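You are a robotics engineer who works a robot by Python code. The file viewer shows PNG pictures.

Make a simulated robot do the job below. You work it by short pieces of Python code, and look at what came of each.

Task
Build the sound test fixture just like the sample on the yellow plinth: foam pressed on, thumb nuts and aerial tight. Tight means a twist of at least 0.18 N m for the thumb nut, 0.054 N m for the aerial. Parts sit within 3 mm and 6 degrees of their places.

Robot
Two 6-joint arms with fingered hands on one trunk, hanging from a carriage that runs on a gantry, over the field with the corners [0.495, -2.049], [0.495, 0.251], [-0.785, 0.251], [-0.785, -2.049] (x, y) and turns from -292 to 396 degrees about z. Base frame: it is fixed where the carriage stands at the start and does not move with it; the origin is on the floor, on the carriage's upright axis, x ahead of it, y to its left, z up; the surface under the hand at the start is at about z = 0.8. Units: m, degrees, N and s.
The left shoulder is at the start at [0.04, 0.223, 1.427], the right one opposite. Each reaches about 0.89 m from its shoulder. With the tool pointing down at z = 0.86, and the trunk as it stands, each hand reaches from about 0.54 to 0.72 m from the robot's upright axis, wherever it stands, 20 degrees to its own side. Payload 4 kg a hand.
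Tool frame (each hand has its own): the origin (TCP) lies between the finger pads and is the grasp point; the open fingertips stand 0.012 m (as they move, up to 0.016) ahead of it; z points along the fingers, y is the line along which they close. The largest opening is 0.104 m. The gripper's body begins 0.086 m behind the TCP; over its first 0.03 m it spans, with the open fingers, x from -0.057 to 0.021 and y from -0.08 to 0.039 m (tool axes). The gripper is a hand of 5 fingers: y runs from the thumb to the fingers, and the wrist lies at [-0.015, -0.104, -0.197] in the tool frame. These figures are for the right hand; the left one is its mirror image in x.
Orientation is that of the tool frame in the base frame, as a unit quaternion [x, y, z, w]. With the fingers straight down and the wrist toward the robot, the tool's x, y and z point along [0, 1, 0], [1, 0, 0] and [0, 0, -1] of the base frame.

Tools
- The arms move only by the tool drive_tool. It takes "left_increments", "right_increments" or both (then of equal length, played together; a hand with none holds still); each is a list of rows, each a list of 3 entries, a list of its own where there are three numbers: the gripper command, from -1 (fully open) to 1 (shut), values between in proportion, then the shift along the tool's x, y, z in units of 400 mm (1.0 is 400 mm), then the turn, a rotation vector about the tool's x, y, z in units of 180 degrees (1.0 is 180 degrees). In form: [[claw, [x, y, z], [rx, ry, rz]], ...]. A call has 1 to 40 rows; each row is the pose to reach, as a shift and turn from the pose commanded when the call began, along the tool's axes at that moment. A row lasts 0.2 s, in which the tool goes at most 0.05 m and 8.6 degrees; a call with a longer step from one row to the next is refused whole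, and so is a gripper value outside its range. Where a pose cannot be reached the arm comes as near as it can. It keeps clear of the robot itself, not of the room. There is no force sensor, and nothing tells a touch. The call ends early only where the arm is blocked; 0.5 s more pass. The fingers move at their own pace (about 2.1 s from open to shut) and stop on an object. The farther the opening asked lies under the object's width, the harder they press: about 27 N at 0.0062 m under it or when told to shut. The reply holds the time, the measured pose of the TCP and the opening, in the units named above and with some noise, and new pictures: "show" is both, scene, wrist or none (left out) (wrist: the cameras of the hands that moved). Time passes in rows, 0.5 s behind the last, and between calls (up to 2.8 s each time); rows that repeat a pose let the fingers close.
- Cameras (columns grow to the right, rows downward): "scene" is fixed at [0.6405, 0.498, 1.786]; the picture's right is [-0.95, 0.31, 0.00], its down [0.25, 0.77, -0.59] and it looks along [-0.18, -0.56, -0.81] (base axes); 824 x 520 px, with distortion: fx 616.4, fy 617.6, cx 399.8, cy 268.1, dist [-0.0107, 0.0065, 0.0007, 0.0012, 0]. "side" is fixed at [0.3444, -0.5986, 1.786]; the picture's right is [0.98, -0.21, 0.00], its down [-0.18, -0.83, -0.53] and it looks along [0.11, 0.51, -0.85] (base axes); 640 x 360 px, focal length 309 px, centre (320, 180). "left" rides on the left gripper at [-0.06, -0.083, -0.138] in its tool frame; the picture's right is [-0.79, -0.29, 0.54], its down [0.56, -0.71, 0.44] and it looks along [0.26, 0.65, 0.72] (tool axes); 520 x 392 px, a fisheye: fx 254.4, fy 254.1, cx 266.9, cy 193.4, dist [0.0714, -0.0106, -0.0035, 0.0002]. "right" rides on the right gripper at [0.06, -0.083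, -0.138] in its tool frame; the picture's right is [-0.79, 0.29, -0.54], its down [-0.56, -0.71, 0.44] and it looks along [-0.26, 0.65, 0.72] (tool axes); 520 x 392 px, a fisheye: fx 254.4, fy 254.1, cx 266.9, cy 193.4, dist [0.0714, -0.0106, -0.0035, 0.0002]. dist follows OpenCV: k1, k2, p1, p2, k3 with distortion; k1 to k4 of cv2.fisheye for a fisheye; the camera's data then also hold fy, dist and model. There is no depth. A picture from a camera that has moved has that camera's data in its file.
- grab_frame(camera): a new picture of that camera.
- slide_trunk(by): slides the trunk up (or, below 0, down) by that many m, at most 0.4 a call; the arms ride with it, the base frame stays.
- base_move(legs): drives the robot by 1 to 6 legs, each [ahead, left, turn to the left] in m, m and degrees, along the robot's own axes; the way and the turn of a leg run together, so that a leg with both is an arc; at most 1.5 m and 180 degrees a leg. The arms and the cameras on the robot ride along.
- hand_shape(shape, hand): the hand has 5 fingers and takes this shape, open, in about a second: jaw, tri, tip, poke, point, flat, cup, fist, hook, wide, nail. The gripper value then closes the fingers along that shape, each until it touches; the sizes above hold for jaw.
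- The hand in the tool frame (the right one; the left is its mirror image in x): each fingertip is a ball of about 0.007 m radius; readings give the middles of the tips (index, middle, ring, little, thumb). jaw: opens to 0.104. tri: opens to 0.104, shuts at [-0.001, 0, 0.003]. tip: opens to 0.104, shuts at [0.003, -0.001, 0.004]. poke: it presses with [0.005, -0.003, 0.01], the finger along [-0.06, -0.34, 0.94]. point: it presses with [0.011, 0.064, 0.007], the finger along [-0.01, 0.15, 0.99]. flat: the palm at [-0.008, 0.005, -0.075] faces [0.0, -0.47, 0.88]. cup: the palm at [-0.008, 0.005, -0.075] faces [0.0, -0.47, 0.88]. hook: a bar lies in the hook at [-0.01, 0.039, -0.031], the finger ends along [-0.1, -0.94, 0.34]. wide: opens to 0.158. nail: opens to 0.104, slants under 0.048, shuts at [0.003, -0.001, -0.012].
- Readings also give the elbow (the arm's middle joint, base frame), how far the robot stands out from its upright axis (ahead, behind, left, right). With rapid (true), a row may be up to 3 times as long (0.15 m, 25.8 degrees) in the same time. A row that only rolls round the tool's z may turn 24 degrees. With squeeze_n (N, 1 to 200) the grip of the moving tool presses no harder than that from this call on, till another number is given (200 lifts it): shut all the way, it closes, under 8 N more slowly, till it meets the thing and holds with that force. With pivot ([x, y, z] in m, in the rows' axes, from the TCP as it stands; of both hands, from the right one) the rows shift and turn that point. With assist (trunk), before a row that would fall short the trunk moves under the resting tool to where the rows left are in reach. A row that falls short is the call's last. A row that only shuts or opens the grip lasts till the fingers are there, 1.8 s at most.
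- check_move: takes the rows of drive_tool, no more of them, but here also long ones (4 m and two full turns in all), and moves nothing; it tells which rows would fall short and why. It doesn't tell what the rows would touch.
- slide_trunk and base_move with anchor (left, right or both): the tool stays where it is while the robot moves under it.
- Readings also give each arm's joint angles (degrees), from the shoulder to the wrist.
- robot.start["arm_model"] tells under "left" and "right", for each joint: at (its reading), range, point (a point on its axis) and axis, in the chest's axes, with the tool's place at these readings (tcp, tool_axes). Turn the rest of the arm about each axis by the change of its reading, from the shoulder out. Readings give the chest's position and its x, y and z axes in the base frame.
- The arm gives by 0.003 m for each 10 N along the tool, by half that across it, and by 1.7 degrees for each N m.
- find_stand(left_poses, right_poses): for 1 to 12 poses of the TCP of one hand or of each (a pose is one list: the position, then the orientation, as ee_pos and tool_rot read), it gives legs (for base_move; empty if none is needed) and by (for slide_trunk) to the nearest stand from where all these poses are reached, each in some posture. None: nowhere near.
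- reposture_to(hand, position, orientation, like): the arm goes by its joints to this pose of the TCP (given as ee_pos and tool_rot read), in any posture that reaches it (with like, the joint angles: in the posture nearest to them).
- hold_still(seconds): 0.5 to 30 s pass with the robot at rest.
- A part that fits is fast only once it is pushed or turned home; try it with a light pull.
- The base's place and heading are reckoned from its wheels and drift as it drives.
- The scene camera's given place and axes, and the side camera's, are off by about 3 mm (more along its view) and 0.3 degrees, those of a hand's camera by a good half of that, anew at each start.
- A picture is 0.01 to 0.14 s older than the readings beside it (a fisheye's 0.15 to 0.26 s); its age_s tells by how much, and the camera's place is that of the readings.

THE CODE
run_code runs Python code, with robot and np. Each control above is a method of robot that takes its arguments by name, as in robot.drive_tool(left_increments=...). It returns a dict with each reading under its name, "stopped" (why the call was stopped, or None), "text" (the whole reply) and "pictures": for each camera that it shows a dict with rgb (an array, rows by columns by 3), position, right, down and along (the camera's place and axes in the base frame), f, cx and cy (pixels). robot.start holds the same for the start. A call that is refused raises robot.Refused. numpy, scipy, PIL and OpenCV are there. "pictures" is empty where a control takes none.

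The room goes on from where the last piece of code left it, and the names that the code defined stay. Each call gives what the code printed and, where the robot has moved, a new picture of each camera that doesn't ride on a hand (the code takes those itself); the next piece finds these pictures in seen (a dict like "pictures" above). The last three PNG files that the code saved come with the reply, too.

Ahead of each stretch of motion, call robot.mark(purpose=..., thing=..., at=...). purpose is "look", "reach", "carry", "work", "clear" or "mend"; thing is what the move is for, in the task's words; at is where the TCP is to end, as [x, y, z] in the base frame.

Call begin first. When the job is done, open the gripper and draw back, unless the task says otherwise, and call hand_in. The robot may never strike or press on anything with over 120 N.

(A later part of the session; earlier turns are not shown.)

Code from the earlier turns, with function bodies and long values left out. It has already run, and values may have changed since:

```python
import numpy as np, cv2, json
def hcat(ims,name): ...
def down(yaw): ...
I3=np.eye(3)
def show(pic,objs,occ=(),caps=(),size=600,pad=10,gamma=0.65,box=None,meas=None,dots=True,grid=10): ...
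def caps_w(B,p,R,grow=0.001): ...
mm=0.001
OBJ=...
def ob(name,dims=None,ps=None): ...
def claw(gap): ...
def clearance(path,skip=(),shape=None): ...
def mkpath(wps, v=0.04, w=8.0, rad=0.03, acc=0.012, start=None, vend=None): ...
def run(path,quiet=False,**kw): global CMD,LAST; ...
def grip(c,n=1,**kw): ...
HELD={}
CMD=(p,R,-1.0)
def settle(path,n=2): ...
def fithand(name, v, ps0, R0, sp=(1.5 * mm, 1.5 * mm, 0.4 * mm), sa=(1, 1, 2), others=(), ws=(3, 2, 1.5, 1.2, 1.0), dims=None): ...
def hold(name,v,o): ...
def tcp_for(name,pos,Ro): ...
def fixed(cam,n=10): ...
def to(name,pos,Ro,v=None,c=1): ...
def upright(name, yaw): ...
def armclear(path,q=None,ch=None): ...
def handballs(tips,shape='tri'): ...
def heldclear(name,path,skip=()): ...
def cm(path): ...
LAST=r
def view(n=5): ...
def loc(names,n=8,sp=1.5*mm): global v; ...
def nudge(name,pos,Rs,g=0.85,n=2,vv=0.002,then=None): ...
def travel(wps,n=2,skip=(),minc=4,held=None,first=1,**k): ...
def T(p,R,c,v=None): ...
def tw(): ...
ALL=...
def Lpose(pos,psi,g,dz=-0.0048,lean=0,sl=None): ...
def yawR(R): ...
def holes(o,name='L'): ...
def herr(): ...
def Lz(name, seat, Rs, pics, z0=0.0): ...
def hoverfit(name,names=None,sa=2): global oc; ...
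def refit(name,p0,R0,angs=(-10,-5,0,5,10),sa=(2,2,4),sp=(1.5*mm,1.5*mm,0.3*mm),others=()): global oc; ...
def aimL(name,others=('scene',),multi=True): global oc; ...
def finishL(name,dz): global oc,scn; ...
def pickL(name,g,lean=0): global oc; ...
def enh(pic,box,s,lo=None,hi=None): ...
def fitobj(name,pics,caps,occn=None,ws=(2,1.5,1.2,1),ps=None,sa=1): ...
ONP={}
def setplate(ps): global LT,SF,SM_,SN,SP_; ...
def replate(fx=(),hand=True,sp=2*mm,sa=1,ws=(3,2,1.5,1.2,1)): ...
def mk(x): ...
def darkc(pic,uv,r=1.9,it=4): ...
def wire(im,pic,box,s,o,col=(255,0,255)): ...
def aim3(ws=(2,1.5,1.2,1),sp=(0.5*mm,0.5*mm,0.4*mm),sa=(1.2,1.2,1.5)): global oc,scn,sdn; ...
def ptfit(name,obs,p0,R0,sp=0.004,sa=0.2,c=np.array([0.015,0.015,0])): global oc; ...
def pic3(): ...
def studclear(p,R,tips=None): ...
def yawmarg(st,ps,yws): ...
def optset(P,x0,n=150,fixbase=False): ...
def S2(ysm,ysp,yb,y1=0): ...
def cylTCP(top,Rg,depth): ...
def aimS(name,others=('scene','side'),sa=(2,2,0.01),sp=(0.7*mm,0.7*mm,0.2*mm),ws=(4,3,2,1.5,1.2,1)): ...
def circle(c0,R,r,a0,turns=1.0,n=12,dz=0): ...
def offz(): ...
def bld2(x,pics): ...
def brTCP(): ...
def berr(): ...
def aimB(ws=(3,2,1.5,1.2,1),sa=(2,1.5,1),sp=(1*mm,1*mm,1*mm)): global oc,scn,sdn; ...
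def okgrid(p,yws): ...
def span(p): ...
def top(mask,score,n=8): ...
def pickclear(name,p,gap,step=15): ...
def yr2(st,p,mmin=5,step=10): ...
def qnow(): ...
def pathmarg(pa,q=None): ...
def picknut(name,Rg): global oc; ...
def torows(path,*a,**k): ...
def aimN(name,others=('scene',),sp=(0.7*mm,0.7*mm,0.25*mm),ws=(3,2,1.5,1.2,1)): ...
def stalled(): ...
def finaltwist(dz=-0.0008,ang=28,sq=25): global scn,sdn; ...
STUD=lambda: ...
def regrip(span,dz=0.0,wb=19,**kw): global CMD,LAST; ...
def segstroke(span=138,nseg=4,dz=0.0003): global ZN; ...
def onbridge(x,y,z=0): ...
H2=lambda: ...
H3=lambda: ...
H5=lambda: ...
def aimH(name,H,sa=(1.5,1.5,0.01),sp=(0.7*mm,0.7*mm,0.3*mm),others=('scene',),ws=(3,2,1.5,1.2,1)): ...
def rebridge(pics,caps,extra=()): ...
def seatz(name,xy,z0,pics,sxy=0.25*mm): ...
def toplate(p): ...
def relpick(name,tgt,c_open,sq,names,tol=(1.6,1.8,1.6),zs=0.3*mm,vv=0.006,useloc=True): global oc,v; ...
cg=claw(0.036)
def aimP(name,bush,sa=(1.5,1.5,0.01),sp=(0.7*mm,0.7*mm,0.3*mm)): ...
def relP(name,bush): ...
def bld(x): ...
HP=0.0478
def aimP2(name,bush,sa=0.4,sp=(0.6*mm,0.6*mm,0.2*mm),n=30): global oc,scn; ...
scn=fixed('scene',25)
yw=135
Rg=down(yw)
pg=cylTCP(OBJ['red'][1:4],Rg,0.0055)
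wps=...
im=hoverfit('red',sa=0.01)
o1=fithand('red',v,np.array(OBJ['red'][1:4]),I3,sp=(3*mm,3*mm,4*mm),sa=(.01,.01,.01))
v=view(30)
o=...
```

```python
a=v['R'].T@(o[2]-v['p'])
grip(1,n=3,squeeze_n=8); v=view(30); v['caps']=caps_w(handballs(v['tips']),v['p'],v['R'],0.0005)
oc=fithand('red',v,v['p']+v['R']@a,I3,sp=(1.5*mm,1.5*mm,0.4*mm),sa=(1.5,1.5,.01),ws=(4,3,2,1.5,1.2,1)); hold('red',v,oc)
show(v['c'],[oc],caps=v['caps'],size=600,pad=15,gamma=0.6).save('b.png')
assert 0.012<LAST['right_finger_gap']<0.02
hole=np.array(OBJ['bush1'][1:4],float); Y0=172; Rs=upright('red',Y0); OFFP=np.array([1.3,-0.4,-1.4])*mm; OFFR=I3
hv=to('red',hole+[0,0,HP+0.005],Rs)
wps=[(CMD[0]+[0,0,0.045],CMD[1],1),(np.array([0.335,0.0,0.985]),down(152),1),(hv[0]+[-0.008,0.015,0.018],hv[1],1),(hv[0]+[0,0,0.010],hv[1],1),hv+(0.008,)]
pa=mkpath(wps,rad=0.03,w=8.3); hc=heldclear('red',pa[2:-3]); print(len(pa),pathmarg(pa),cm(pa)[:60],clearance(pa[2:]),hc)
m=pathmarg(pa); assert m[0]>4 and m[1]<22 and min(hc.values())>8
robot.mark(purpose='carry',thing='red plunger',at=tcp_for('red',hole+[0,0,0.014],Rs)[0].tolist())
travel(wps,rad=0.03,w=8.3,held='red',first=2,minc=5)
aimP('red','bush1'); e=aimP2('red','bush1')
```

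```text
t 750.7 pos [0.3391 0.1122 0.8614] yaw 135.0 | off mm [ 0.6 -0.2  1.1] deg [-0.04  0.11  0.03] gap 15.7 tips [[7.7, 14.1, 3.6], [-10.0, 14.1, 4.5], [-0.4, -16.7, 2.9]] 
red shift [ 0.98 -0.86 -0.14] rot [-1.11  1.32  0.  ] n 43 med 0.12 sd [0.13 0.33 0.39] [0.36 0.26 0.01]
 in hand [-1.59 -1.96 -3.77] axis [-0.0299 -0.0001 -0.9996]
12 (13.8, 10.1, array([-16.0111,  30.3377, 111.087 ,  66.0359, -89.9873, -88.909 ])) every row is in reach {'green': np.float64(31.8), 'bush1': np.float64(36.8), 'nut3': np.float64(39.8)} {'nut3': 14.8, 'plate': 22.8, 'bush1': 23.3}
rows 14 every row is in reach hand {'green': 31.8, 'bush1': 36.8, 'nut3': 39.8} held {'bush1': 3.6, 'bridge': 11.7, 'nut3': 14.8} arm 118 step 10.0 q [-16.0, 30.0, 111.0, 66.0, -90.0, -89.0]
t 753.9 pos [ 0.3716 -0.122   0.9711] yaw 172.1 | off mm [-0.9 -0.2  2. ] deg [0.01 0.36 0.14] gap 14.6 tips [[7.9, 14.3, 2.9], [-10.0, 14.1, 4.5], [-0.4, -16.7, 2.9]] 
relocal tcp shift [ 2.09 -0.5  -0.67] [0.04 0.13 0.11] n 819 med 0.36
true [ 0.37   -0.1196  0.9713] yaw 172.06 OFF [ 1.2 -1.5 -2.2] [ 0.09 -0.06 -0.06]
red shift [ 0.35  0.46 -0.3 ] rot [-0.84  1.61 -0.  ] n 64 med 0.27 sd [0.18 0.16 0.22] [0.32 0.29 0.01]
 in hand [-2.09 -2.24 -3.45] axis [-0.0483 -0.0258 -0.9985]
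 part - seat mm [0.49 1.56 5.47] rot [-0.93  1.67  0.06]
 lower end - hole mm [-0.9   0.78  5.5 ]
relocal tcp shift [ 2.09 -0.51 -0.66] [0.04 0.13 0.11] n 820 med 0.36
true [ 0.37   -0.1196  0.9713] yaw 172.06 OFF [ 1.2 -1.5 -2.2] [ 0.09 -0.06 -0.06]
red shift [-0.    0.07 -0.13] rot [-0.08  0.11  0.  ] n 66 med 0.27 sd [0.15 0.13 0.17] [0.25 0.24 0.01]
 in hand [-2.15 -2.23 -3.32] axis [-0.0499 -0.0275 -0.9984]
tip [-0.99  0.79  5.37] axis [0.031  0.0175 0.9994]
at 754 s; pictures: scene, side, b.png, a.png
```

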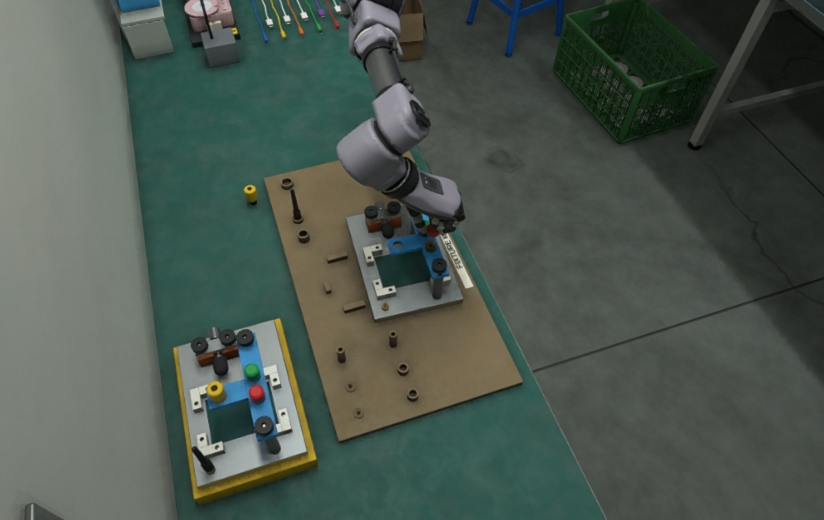

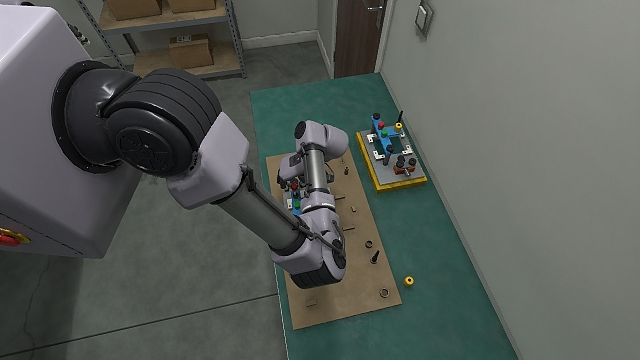

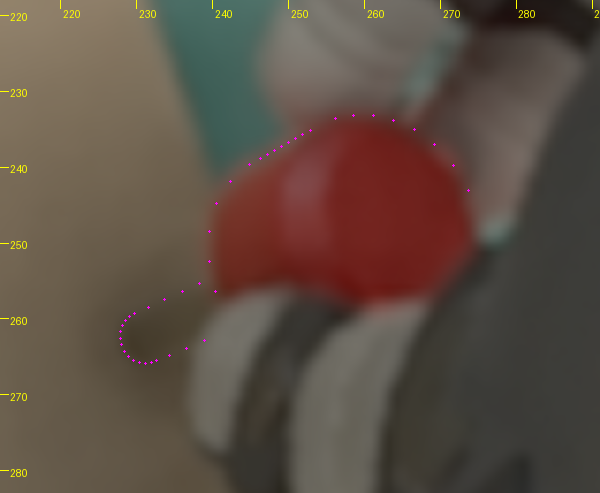

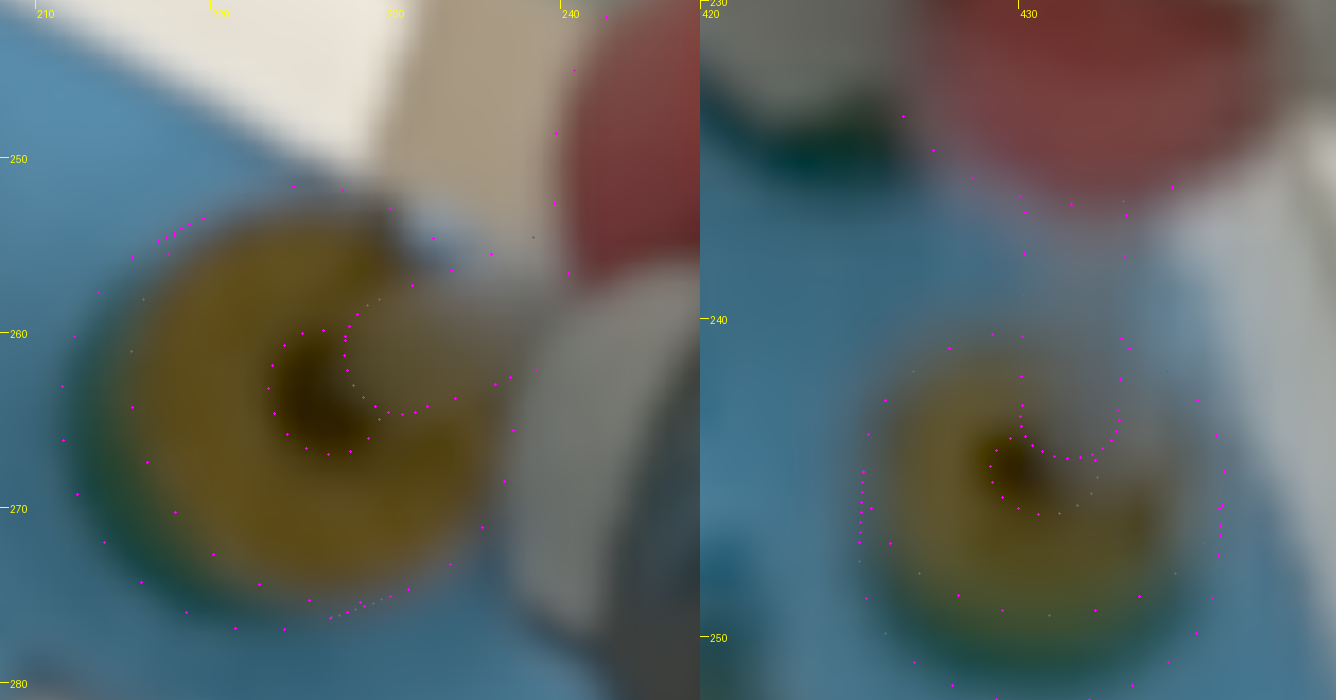

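```python
t_,R_=HELD['red']; HELD['red']=(t_+np.array([-0.55,0.75,1.3])*mm,R_)
for _ in range(2): e=aimP2('red','bush1',sa=1.0,sp=(1.2*mm,1.2*mm,1.2*mm),n=40)
```

```text
relocal tcp shift [ 2.09 -0.52 -0.66] [0.04 0.12 0.11] n 817 med 0.35
true [ 0.37   -0.1196  0.9713] yaw 172.05 OFF [ 1.2 -1.5 -2.2] [ 0.08 -0.06 -0.06]
red shift [ 0.05 -0.13  0.02] rot [-0.18 -0.09  0.  ] n 69 med 0.30 sd [0.19 0.15 0.25] [0.31 0.28 0.01]
 in hand [-2.59 -1.55 -2.04] axis [-0.0528 -0.0255 -0.9983]
tip [-1.53  1.19  4.11] axis [0.0294 0.0206 0.9994]
relocal tcp shift [ 2.08 -0.51 -0.68] [0.05 0.13 0.11] n 815 med 0.34
true [ 0.37   -0.1196  0.9712] yaw 172.06 OFF [ 1.2 -1.5 -2.2] [ 0.09 -0.05 -0.06]
red shift [ 0.01 -0.01  0.05] rot [-0.02 -0.02  0.  ] n 69 med 0.28 sd [0.19 0.16 0.25] [0.31 0.28 0.01]
 in hand [-2.57 -1.57 -2.09] axis [-0.0531 -0.0251 -0.9983]
tip [-1.5   1.16  4.14] axis [0.0289 0.0211 0.9994]
at 754 s; pictures: a.png
```

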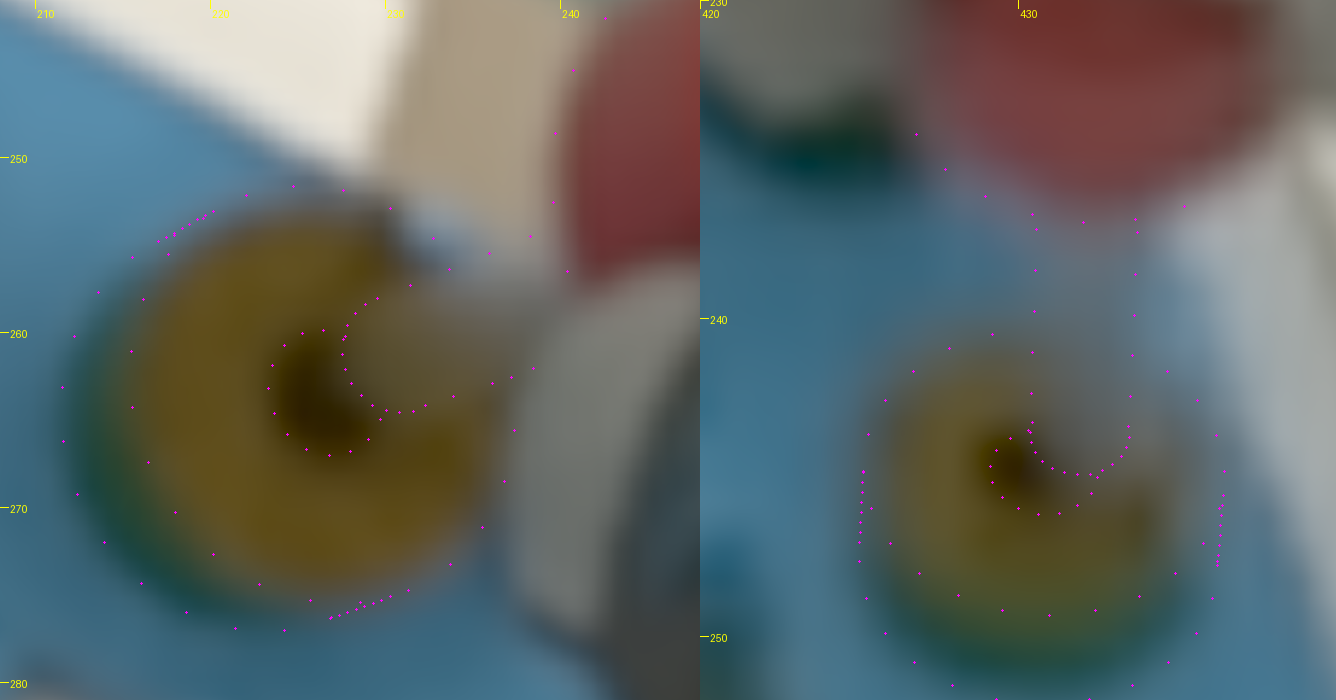

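```python
Rs=upright('red',Y0); nudge('red',hole+[-0.0002,0.00015,HP+0.002],Rs,g=1.0,n=2); e=aimP2('red','bush1')
```

```text
t 754.8 pos [ 0.3709 -0.1233  0.9692] yaw 172.0 | off mm [-1.6  0.4  2.3] deg [-0.24  0.57  0.12] gap 14.6 tips [[7.9, 14.3, 2.9], [-10.0, 14.1, 4.5], [-0.4, -16.7, 2.9]] 
relocal tcp shift [-0.13 -1.23 -0.58] [-0.04  0.08  0.06] n 800 med 0.34
true [ 0.3688 -0.1218  0.9702] yaw 172.02 OFF [ 2.3 -1.3 -3.3] [ 0.17 -0.51 -0.12]
red shift [-0.06  0.17  0.1 ] rot [ 0.08  0.26 -0.  ] n 74 med 0.23 sd [0.14 0.12 0.15] [0.28 0.22 0.01]
 in hand [-2.74 -1.49 -2.18] axis [-0.0523 -0.0297 -0.9982]
tip [-1.99  0.1   3.22] axis [ 0.0125 -0.      0.9999]
at 755 s; pictures: scene, side, a.png
```

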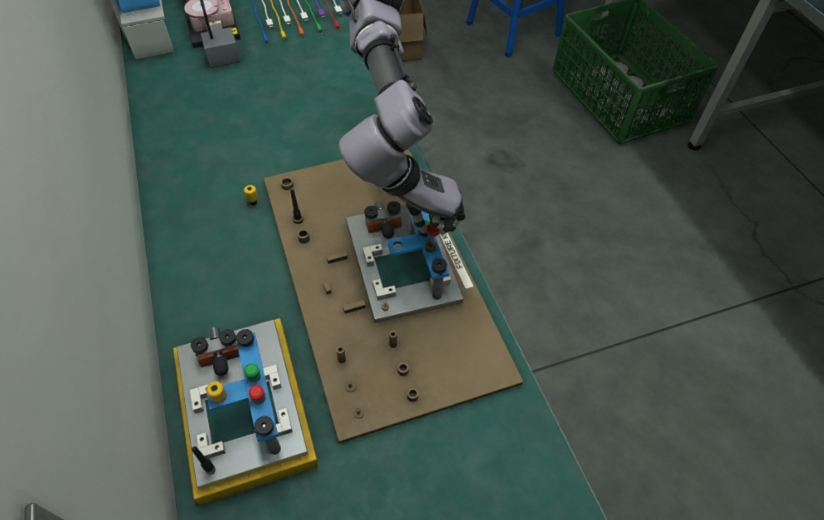

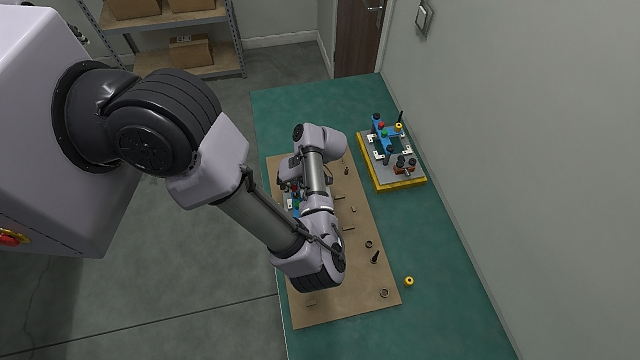

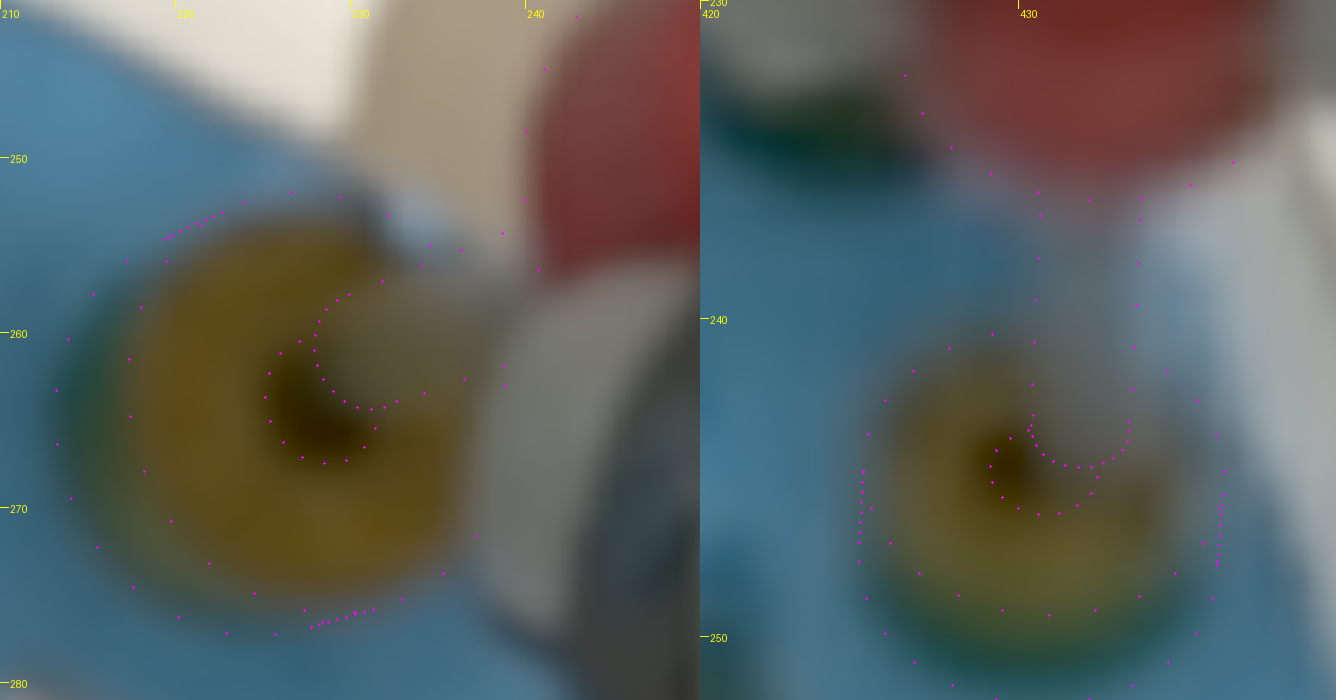

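```python
run(settle(mkpath([(CMD[0]+[0.0016,-0.0001,-0.0009],CMD[1],1)],v=0.001),2)); e=aimP2('red','bush1')
```

```text
t 755.7 pos [ 0.3724 -0.122   0.9687] yaw 172.0 | off mm [-1.7  1.8  2.7] deg [-0.22  0.74  0.12] gap 15.1 tips [[7.4, 12.8, 2.9], [-10.0, 14.1, 4.5], [-0.4, -16.7, 2.9]] 
relocal tcp shift [-0.48 -0.34 -0.45] [ 0.01 -0.04  0.02] n 794 med 0.33
true [ 0.3706 -0.1223  0.9697] yaw 171.98 OFF [ 2.1 -0.9 -3.7] [ 0.13 -0.68 -0.07]
red shift [-0.36  0.23  0.12] rot [0.04 1.07 0.  ] n 67 med 0.29 sd [0.15 0.13 0.15] [0.29 0.25 0.01]
 in hand [-2.93 -1.1  -2.29] axis [-0.0542 -0.0482 -0.9974]
tip [-1.52 -0.1   2.9 ] axis [ 0.0341 -0.0014  0.9994]
at 756 s; pictures: scene, side, a.png
```

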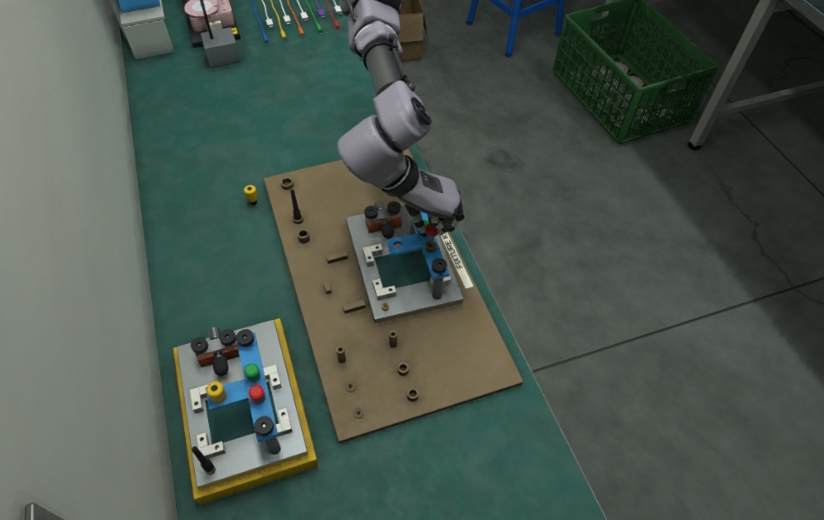

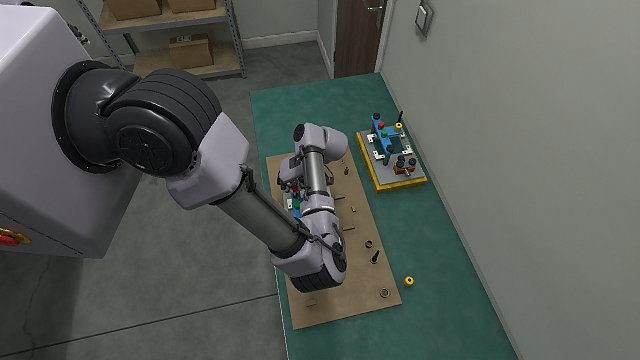

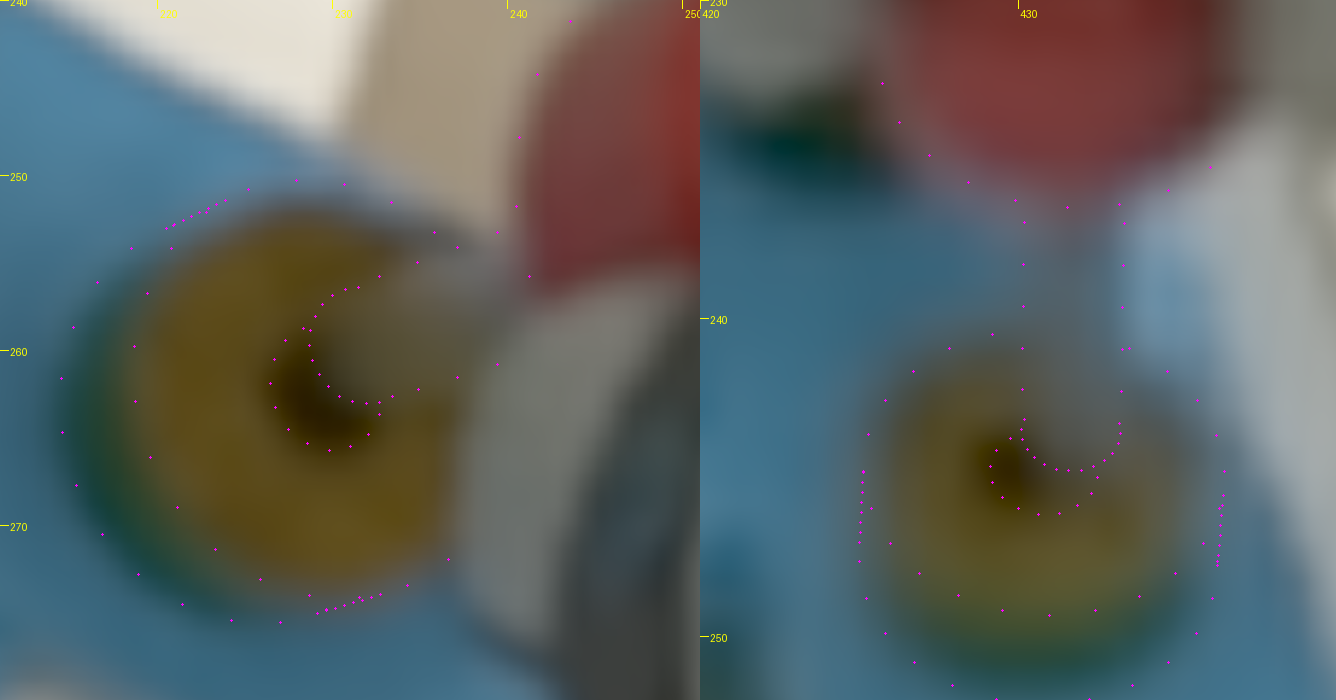

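```python
run(settle(mkpath([(CMD[0]+[0.0002,0.0,0.003],CMD[1],1)],v=0.0015),2)); e=aimP2('red','bush1',sa=1.0)
```

```text
t 756.7 pos [ 0.3742 -0.124   0.9697] yaw 172.0 | off mm [-0.1 -0.2  0.7] deg [-0.31  0.66  0.12] gap 14.4 tips [[6.7, 14.5, 3.9], [-10.0, 14.1, 4.5], [-0.4, -16.7, 2.9]] 
relocal tcp shift [ 1.35 -0.61  0.28] [ 0.05 -0.    0.02] n 817 med 0.37
true [ 0.3719 -0.1222  0.9697] yaw 171.95 OFF [ 1.  -0.9 -0.7] [ 0.2  -0.56 -0.04]
red shift [ 0.39 -0.11  0.08] rot [-0.28 -1.16  0.  ] n 72 med 0.32 sd [0.15 0.14 0.15] [0.41 0.33 0.01]
 in hand [-2.87 -1.5  -2.36] axis [-0.0562 -0.0275 -0.998 ]
tip [ 1.17 -0.45  2.92] axis [0.0117 0.0047 0.9999]
at 757 s; pictures: scene, side, a.png
```

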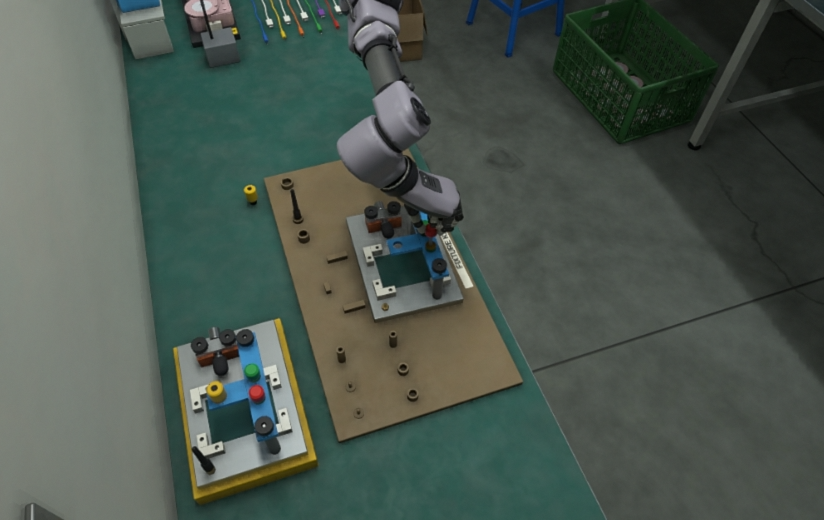

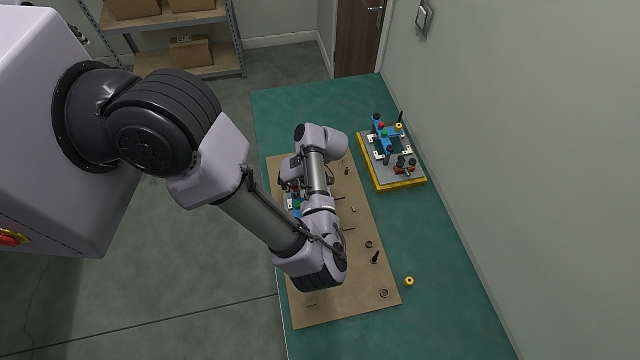

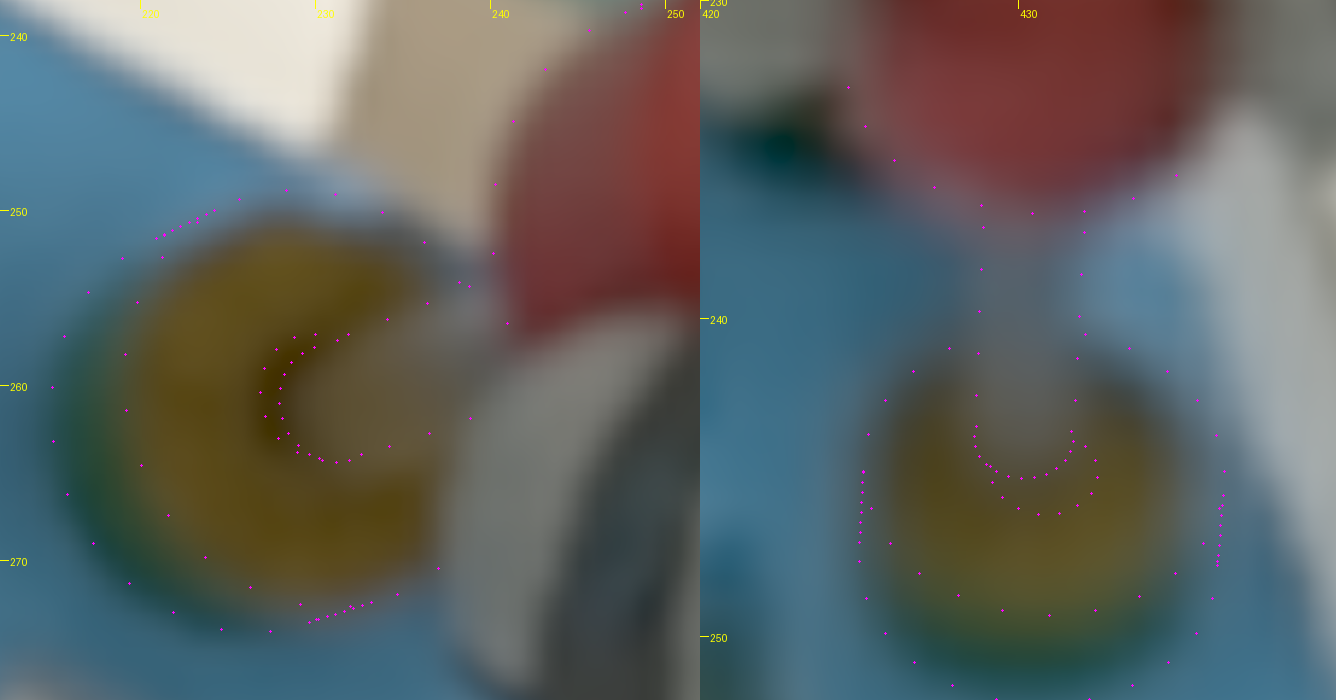

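```python
z0=v['p'][2]; p1=CMD[0]+[-0.0004,0.0003,0]
run(settle(mkpath([(p1,CMD[1],1),(p1+[0,0,-0.0042],CMD[1],1)],v=0.0015,rad=0.0002),2)); e=aimP2('red','bush1',sa=1.0,sp=(0.6*mm,0.6*mm,0.4*mm)); print('went',(z0-v['p'][2])*1e3)
```

```text
t 758.0 pos [ 0.3734 -0.1243  0.9645] yaw 172.0 | off mm [-0.5 -0.8 -0.3] deg [-0.31  0.66  0.12] gap 14.1 tips [[6.7, 14.5, 3.9], [-10.0, 14.1, 4.5], [-0.4, -16.7, 2.9]] 
relocal tcp shift [0.7  0.21 0.06] [-0.01  0.07  0.15] n 787 med 0.35
true [ 0.3714 -0.1225  0.9655] yaw 172.00 OFF [ 1.1 -0.3 -0.7] [ 0.21 -0.53 -0.09]
red shift [-0.01 -0.12  0.1 ] rot [-0.11 -0.83  0.  ] n 47 med 0.19 sd [0.19 0.17 0.23] [0.5  0.41 0.01]
 in hand [-2.76 -1.5  -2.46] axis [-0.0561 -0.0129 -0.9983]
tip [ 1.43 -0.93 -1.21] axis [-0.0032  0.0067  1.    ]
went 4.217557626930546
at 758 s; pictures: scene, side, a.png
```

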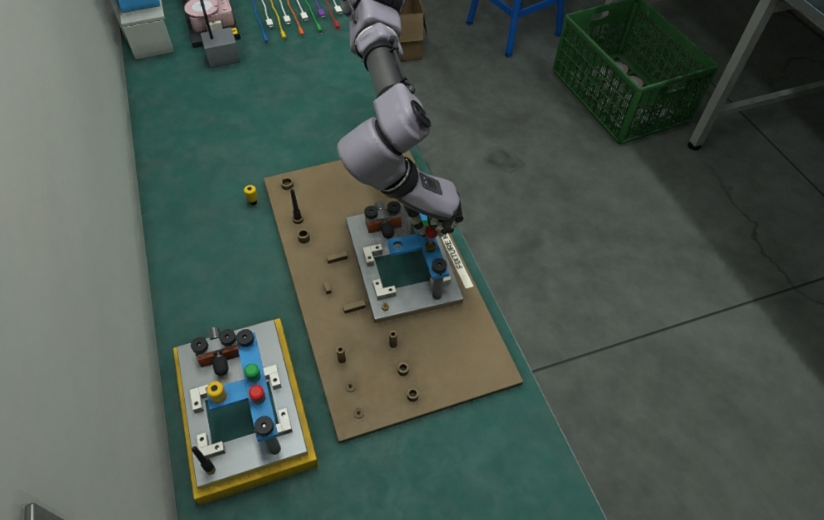

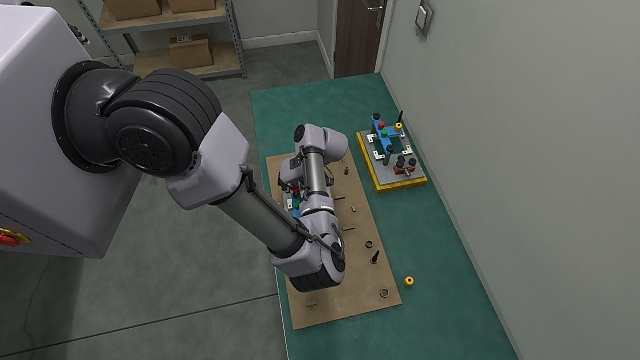

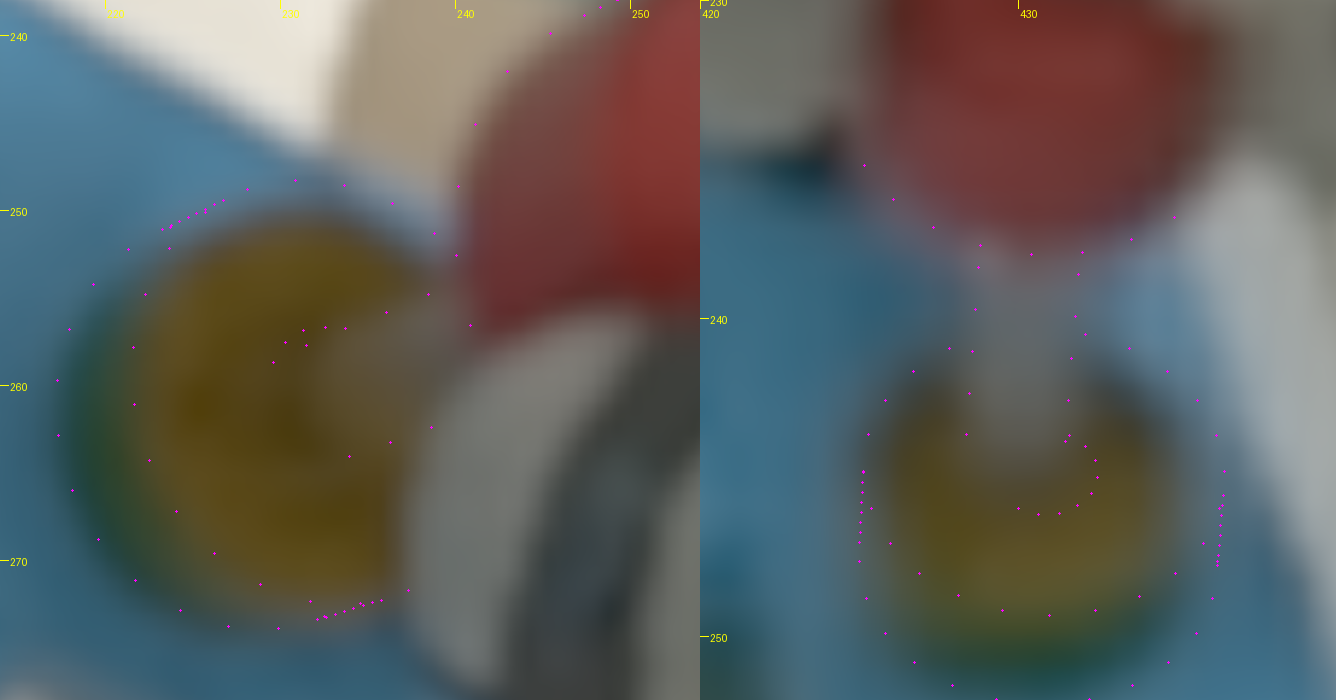

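```python
z0=v['p'][2]; dz=hole[2]+0.0150-oc[2][2]; print(dz)
run(settle(mkpath([(CMD[0]+[-0.0003,0.0,dz],CMD[1],1)],v=0.004),2)); e=aimP2('red','bush1',sa=0.5,sp=(0.6*mm,0.6*mm,0.5*mm)); print('top',(oc[2]-hole)*1e3,offz(),'went',(z0-v['p'][2])*1e3)
hcat([show(v['c'],[oc,ob('bush1')],[ob('bridge')],caps=v['caps'],size=700,box=(200,205,290,280),gamma=0.55),show(scn,[oc,ob('bush1')],[ob('bridge')],caps=v['caps'],size=600,box=(415,225,445,255),gamma=0.55)],'a.png')
```

```text
-0.0315929470260905
t 760.1 pos [ 0.3744 -0.1236  0.934 ] yaw 172.0 | off mm [ 0.8 -0.1  0.8] deg [-0.24  0.57  0.12] gap 14.4 tips [[6.7, 14.5, 3.9], [-10.0, 14.1, 4.5], [0.9, -16.3, 2.6]] 
relocal tcp shift [ 0.79 -0.33 -0.38] [0.04 0.06 0.1 ] n 687 med 0.33
true [ 0.3713 -0.1216  0.9338] yaw 171.97 OFF [ 0.9 -1.2 -0.6] [ 0.17 -0.51 -0.06]
red shift [-0.27 -0.13 -0.08] rot [ 0.02 -0.02  0.  ] n 31 med 0.22 sd [0.19 0.19 0.3 ] [0.49 0.49 0.01]
 in hand [-2.59 -1.25 -2.4 ] axis [-0.0556 -0.0126 -0.9984]
tip [  1.04  -0.17 -32.95] axis [-0.004   0.0055  1.    ]
top [ 0.8452  0.0956 14.849 ] 0.8116890159649559 went 31.66481333659954
at 760 s; pictures: scene, side, a.png
```

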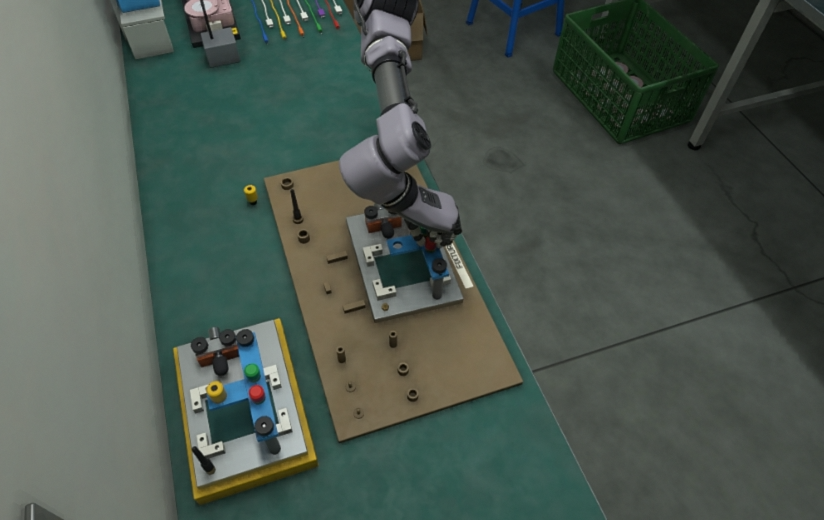

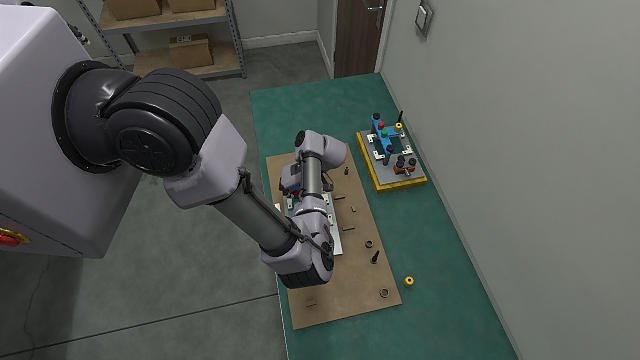

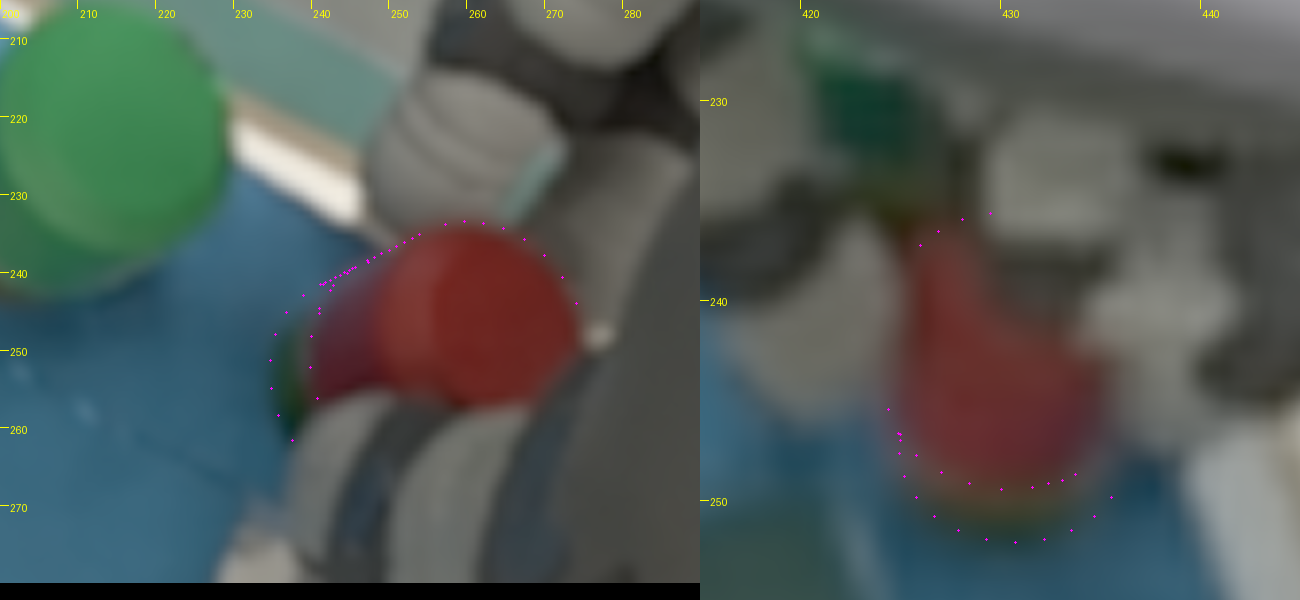

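```python
robot.mark(purpose='clear',thing='red plunger',at=(hole+[0,0,0.04]).tolist())
w=(CMD[0],CMD[1],cg); run([w,w],quiet=True)
HELD.pop('red'); OBJ['red'][1:4]=list(hole+[0.0005,0,0.0139])
loc([k for k in ALL if k!='red'],20); scn=fixed('scene',25)
seatz('red',hole+[0.0005,0,0],hole[2]+0.0139,[v['c']],sxy=0.4*mm); pz=seatz('red',hole+[0.0005,0,0],hole[2]+0.0139,[v['c'],scn],sxy=0.4*mm); OBJ['red'][1:4]=list(pz); seatz('green',OBJ['green'][1:3],hole[2]+0.0139,[v['c']])
hcat([show(v['c'],[ob('red'),ob('green'),ob('bush1'),ob('bush2')],[ob('bridge')],caps=v['caps'],size=800,box=(180,195,295,285),gamma=0.55),show(scn,[ob('red'),ob('bush1')],[ob('bridge')],caps=v['caps'],size=500,box=(415,225,445,255),gamma=0.55)],'a.png')
ONP['red']=(toplate(pz),0); setplate(OBJ['plate'][1:])
OFFP=np.array([1.8,-0.8,-1.8])*mm; OFFR=I3; cy=claw(0.037); res=[]
for yw in (-10,-25,-40):
  Rg=down(yw); pg=cylTCP(OBJ['yel'][1:4],Rg,0.009)
  for v1,y1,y2 in (((0.43,-0.13,0.965),85,5),((0.45,-0.13,0.965),60,0),((0.47,-0.14,0.965),80,20)):
    wps=[(CMD[0]+[0,0,0.034],CMD[1],cg),(np.array(v1),down(y1),cy),(np.array([0.60,-0.28,0.955]),down(y2),cy),T(pg+[-0.002,0.012,0.085],Rg,cy),T(pg+[0,0,0.022],Rg,cy,0.014)]
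    pa=mkpath(wps,rad=0.035,w=8.3); m=pathmarg(pa); print(yw,v1,y1,y2,len(pa),m,list(clearance(pa[3:],('yel',)).items())[:2],armclear(pa)[0]); res.append((wps,pg,Rg))
  print('   at grasp',clearance([(pg,Rg,cy)],('yel',)))
```

```text
relocal tcp shift [ 0.97 -0.3  -0.27] [0.04 0.06 0.1 ] n 669 med 0.35
true [ 0.3715 -0.1217  0.9337] yaw 171.98 OFF [ 0.8 -1.1 -0.5] [ 0.17 -0.51 -0.07]
red top over bridge 21.81 sd 0.47 xy [0.28 0.53] n 26 med 0.12
red top over bridge 22.19 sd 0.25 xy [0.51 0.33] n 49 med 0.17
green top over bridge 22.32 sd 0.35 xy [ 0.06 -0.09] n 37 med 0.12
-10 (0.43, -0.13, 0.965) 85 5 32 (8.7, 14.7, array([-43.4282,  38.7258,  68.3758, -15.1794, -31.4943, 122.0694])) [('red', np.float64(22.0)), ('green', np.float64(32.1))] 95
-10 (0.45, -0.13, 0.965) 60 0 33 (8.9, 13.2, array([-43.4282,  38.7258,  68.3758, -15.1794, -31.4943, 122.0694])) [('red', np.float64(22.2)), ('green', np.float64(32.1))] 95
-10 (0.47, -0.14, 0.965) 80 20 31 (8.1, 16.3, array([-43.4282,  38.7258,  68.3758, -15.1795, -31.4943, 122.0694])) [('red', np.float64(22.2)), ('green', np.float64(30.1))] 95
   at grasp {'stat': np.float64(18.4), 'ringm': np.float64(38.8), 'aer': np.float64(65.8)}
-25 (0.43, -0.13, 0.965) 85 5 32 (12.4, 14.7, array([-40.2493,  38.2326,  71.1434,  -5.0038, -44.0104, 123.5184])) [('red', np.float64(22.0)), ('green', np.float64(32.1))] 85
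-25 (0.45, -0.13, 0.965) 60 0 33 (12.7, 13.2, array([-40.2493,  38.2326,  71.1434,  -5.0038, -44.0104, 123.5184])) [('red', np.float64(22.2)), ('green', np.float64(32.1))] 85
-25 (0.47, -0.14, 0.965) 80 20 32 (11.1, 16.6, array([-40.2493,  38.2326,  71.1434,  -5.0038, -44.0104, 123.5184])) [('red', np.float64(22.2)), ('green', np.float64(30.1))] 85
   at grasp {'stat': np.float64(19.4), 'ringm': np.float64(43.3), 'aer': np.float64(67.2)}
-40 (0.43, -0.13, 0.965) 85 5 34 (16.2, 14.6, array([-36.1713,  38.1778,  71.535 ,   3.1336, -54.922 , 127.8094])) [('red', np.float64(22.0)), ('green', np.float64(32.0))] 78
-40 (0.45, -0.13, 0.965) 60 0 34 (16.7, 13.2, array([-36.1713,  38.1778,  71.535 ,   3.1336, -54.922 , 127.8094])) [('red', np.float64(22.2)), ('green', np.float64(32.1))] 78
-40 (0.47, -0.14, 0.965) 80 20 34 (12.7, 16.6, array([-36.1713,  38.1778,  71.535 ,   3.1336, -54.922 , 127.8094])) [('red', np.float64(22.2)), ('green', np.float64(30.1))] 78
   at grasp {'stat': np.float64(21.5), 'ringm': np.float64(49.1), 'aer': np.float64(65.5)}
at 762 s; pictures: scene, side, a.png
```

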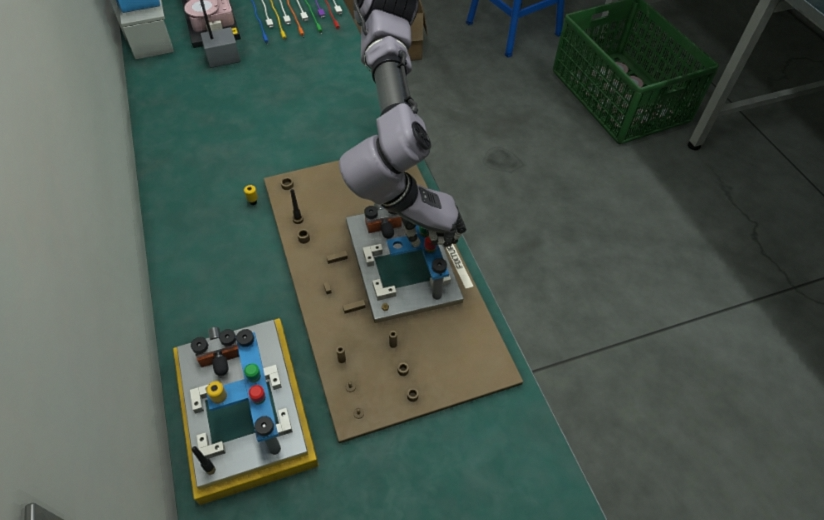

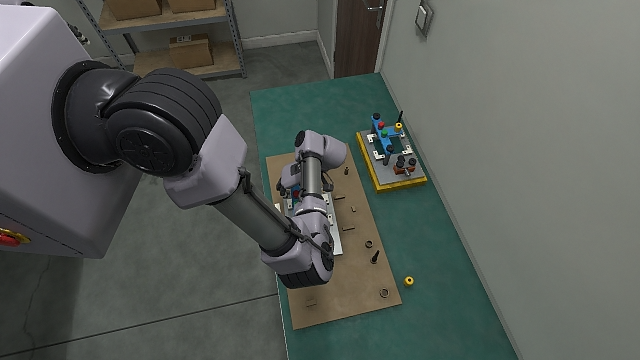

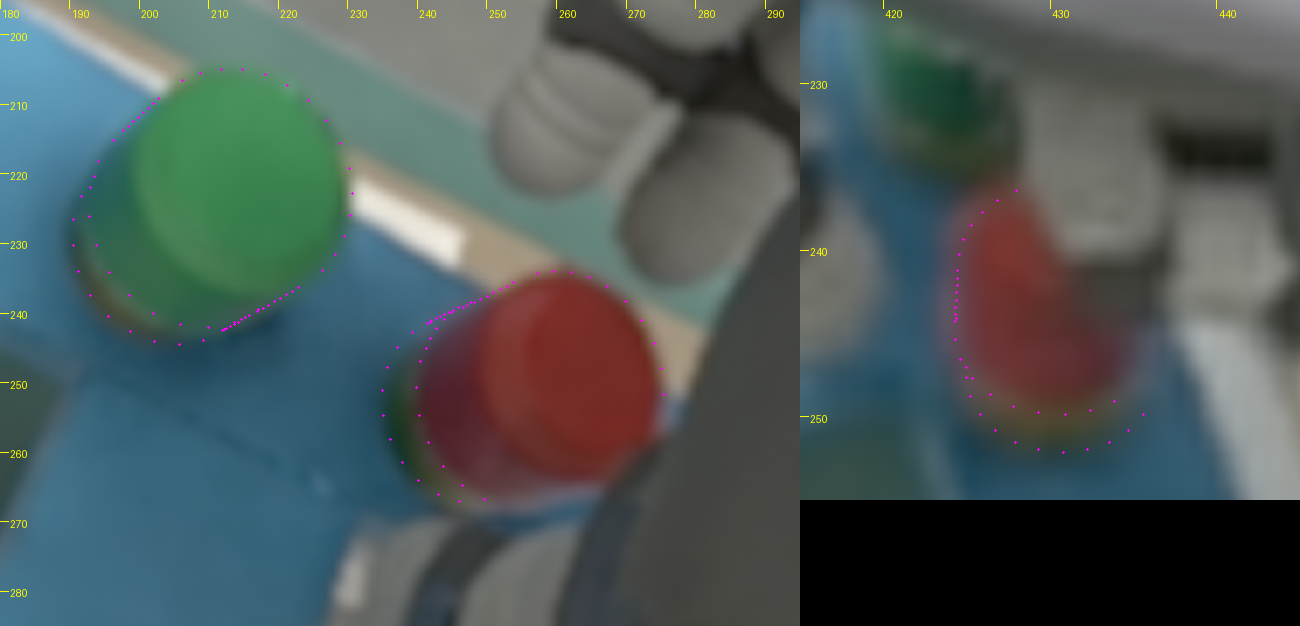

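```python
Rg=down(-15); pg=cylTCP(OBJ['yel'][1:4],Rg,0.010)
print('at place',clearance([(cylTCP(H5()+[0,0,0.0288],down(y),0.010),down(y),cy) for y in (-15,)],('yel',)))
wps=[(CMD[0]+[0,0,0.034],CMD[1],cg),(np.array((0.44,-0.13,0.965)),down(80),cy),(np.array([0.60,-0.28,0.955]),down(3),cy),T(pg+[-0.002,0.012,0.085],Rg,cy),T(pg+[0,0,0.024],Rg,cy,0.014)]
pa=mkpath(wps,rad=0.035,w=8.3); m=pathmarg(pa); print(m); assert m[0]>6
robot.mark(purpose='reach',thing='yellow part',at=pg.tolist())
travel(wps,rad=0.035,w=8.3,skip=('yel',),first=3,minc=8)
v=view(30); v['caps']=caps_w(handballs(v['tips']),v['p'],v['R'],0.0005)
o0=fithand('yel',v,np.array(OBJ['yel'][1:4],float),I3,sp=(3*mm,3*mm,0.3*mm),sa=(.01,.01,.01),ws=(5,4,3,2,1.5,1.2,1)); print((v['R'].T@(o0[2]-v['p'])*1e3).round(2))
o1=fithand('yel',v,o0[2],I3,sp=(3*mm,3*mm,4*mm),sa=(.01,.01,.01)); print(o1[2], (v['R'].T@(o1[2]-v['p'])*1e3).round(2))
hcat([show(v['c'],[ob(k) for k in ALL],caps=v['caps'],size=700,box=(50,50,400,392),grid=50),show(v['c'],[o0],caps=v['caps'],size=700,pad=15,gamma=0.6)],'a.png')
```

```text
at place {'bridge': np.float64(12.2), 'red': np.float64(15.0), 'green': np.float64(18.4)}
(10.1, 14.4, array([-42.7129,  38.6497,  69.9048, -11.2476, -35.9889, 122.1253]))
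rows 34 every row is in reach hand {'red': 22.1, 'green': 31.9, 'nut3': 32.3} held None arm 93 step 14.0 q [-43.0, 39.0, 70.0, -11.0, -36.0, 122.0]
t 768.8 pos [ 0.656  -0.4335  0.8621] yaw -14.7 | off mm [-0.2 -1.8  0.6] deg [-0.05  0.25  0.3 ] gap 36.4 tips [[8.1, 26.5, 3.7], [-10.4, 24.1, 3.8], [1.2, -25.0, 3.1]] 
yel shift [-0.16  0.39  0.28] rot [0. 0. 0.] n 54 med 0.38 sd [0.14 0.14 0.28] [0.01 0.01 0.01]
[-1.43 -0.84 16.21]
yel shift [-1.16  1.19  2.85] rot [-0. -0.  0.] n 53 med 0.27 sd [0.27 0.29 0.66] [0.01 0.01 0.01]
[ 0.6535 -0.4315  0.849 ] [-0.57 -2.27 13.37]
at 769 s; pictures: scene, side, a.png
```

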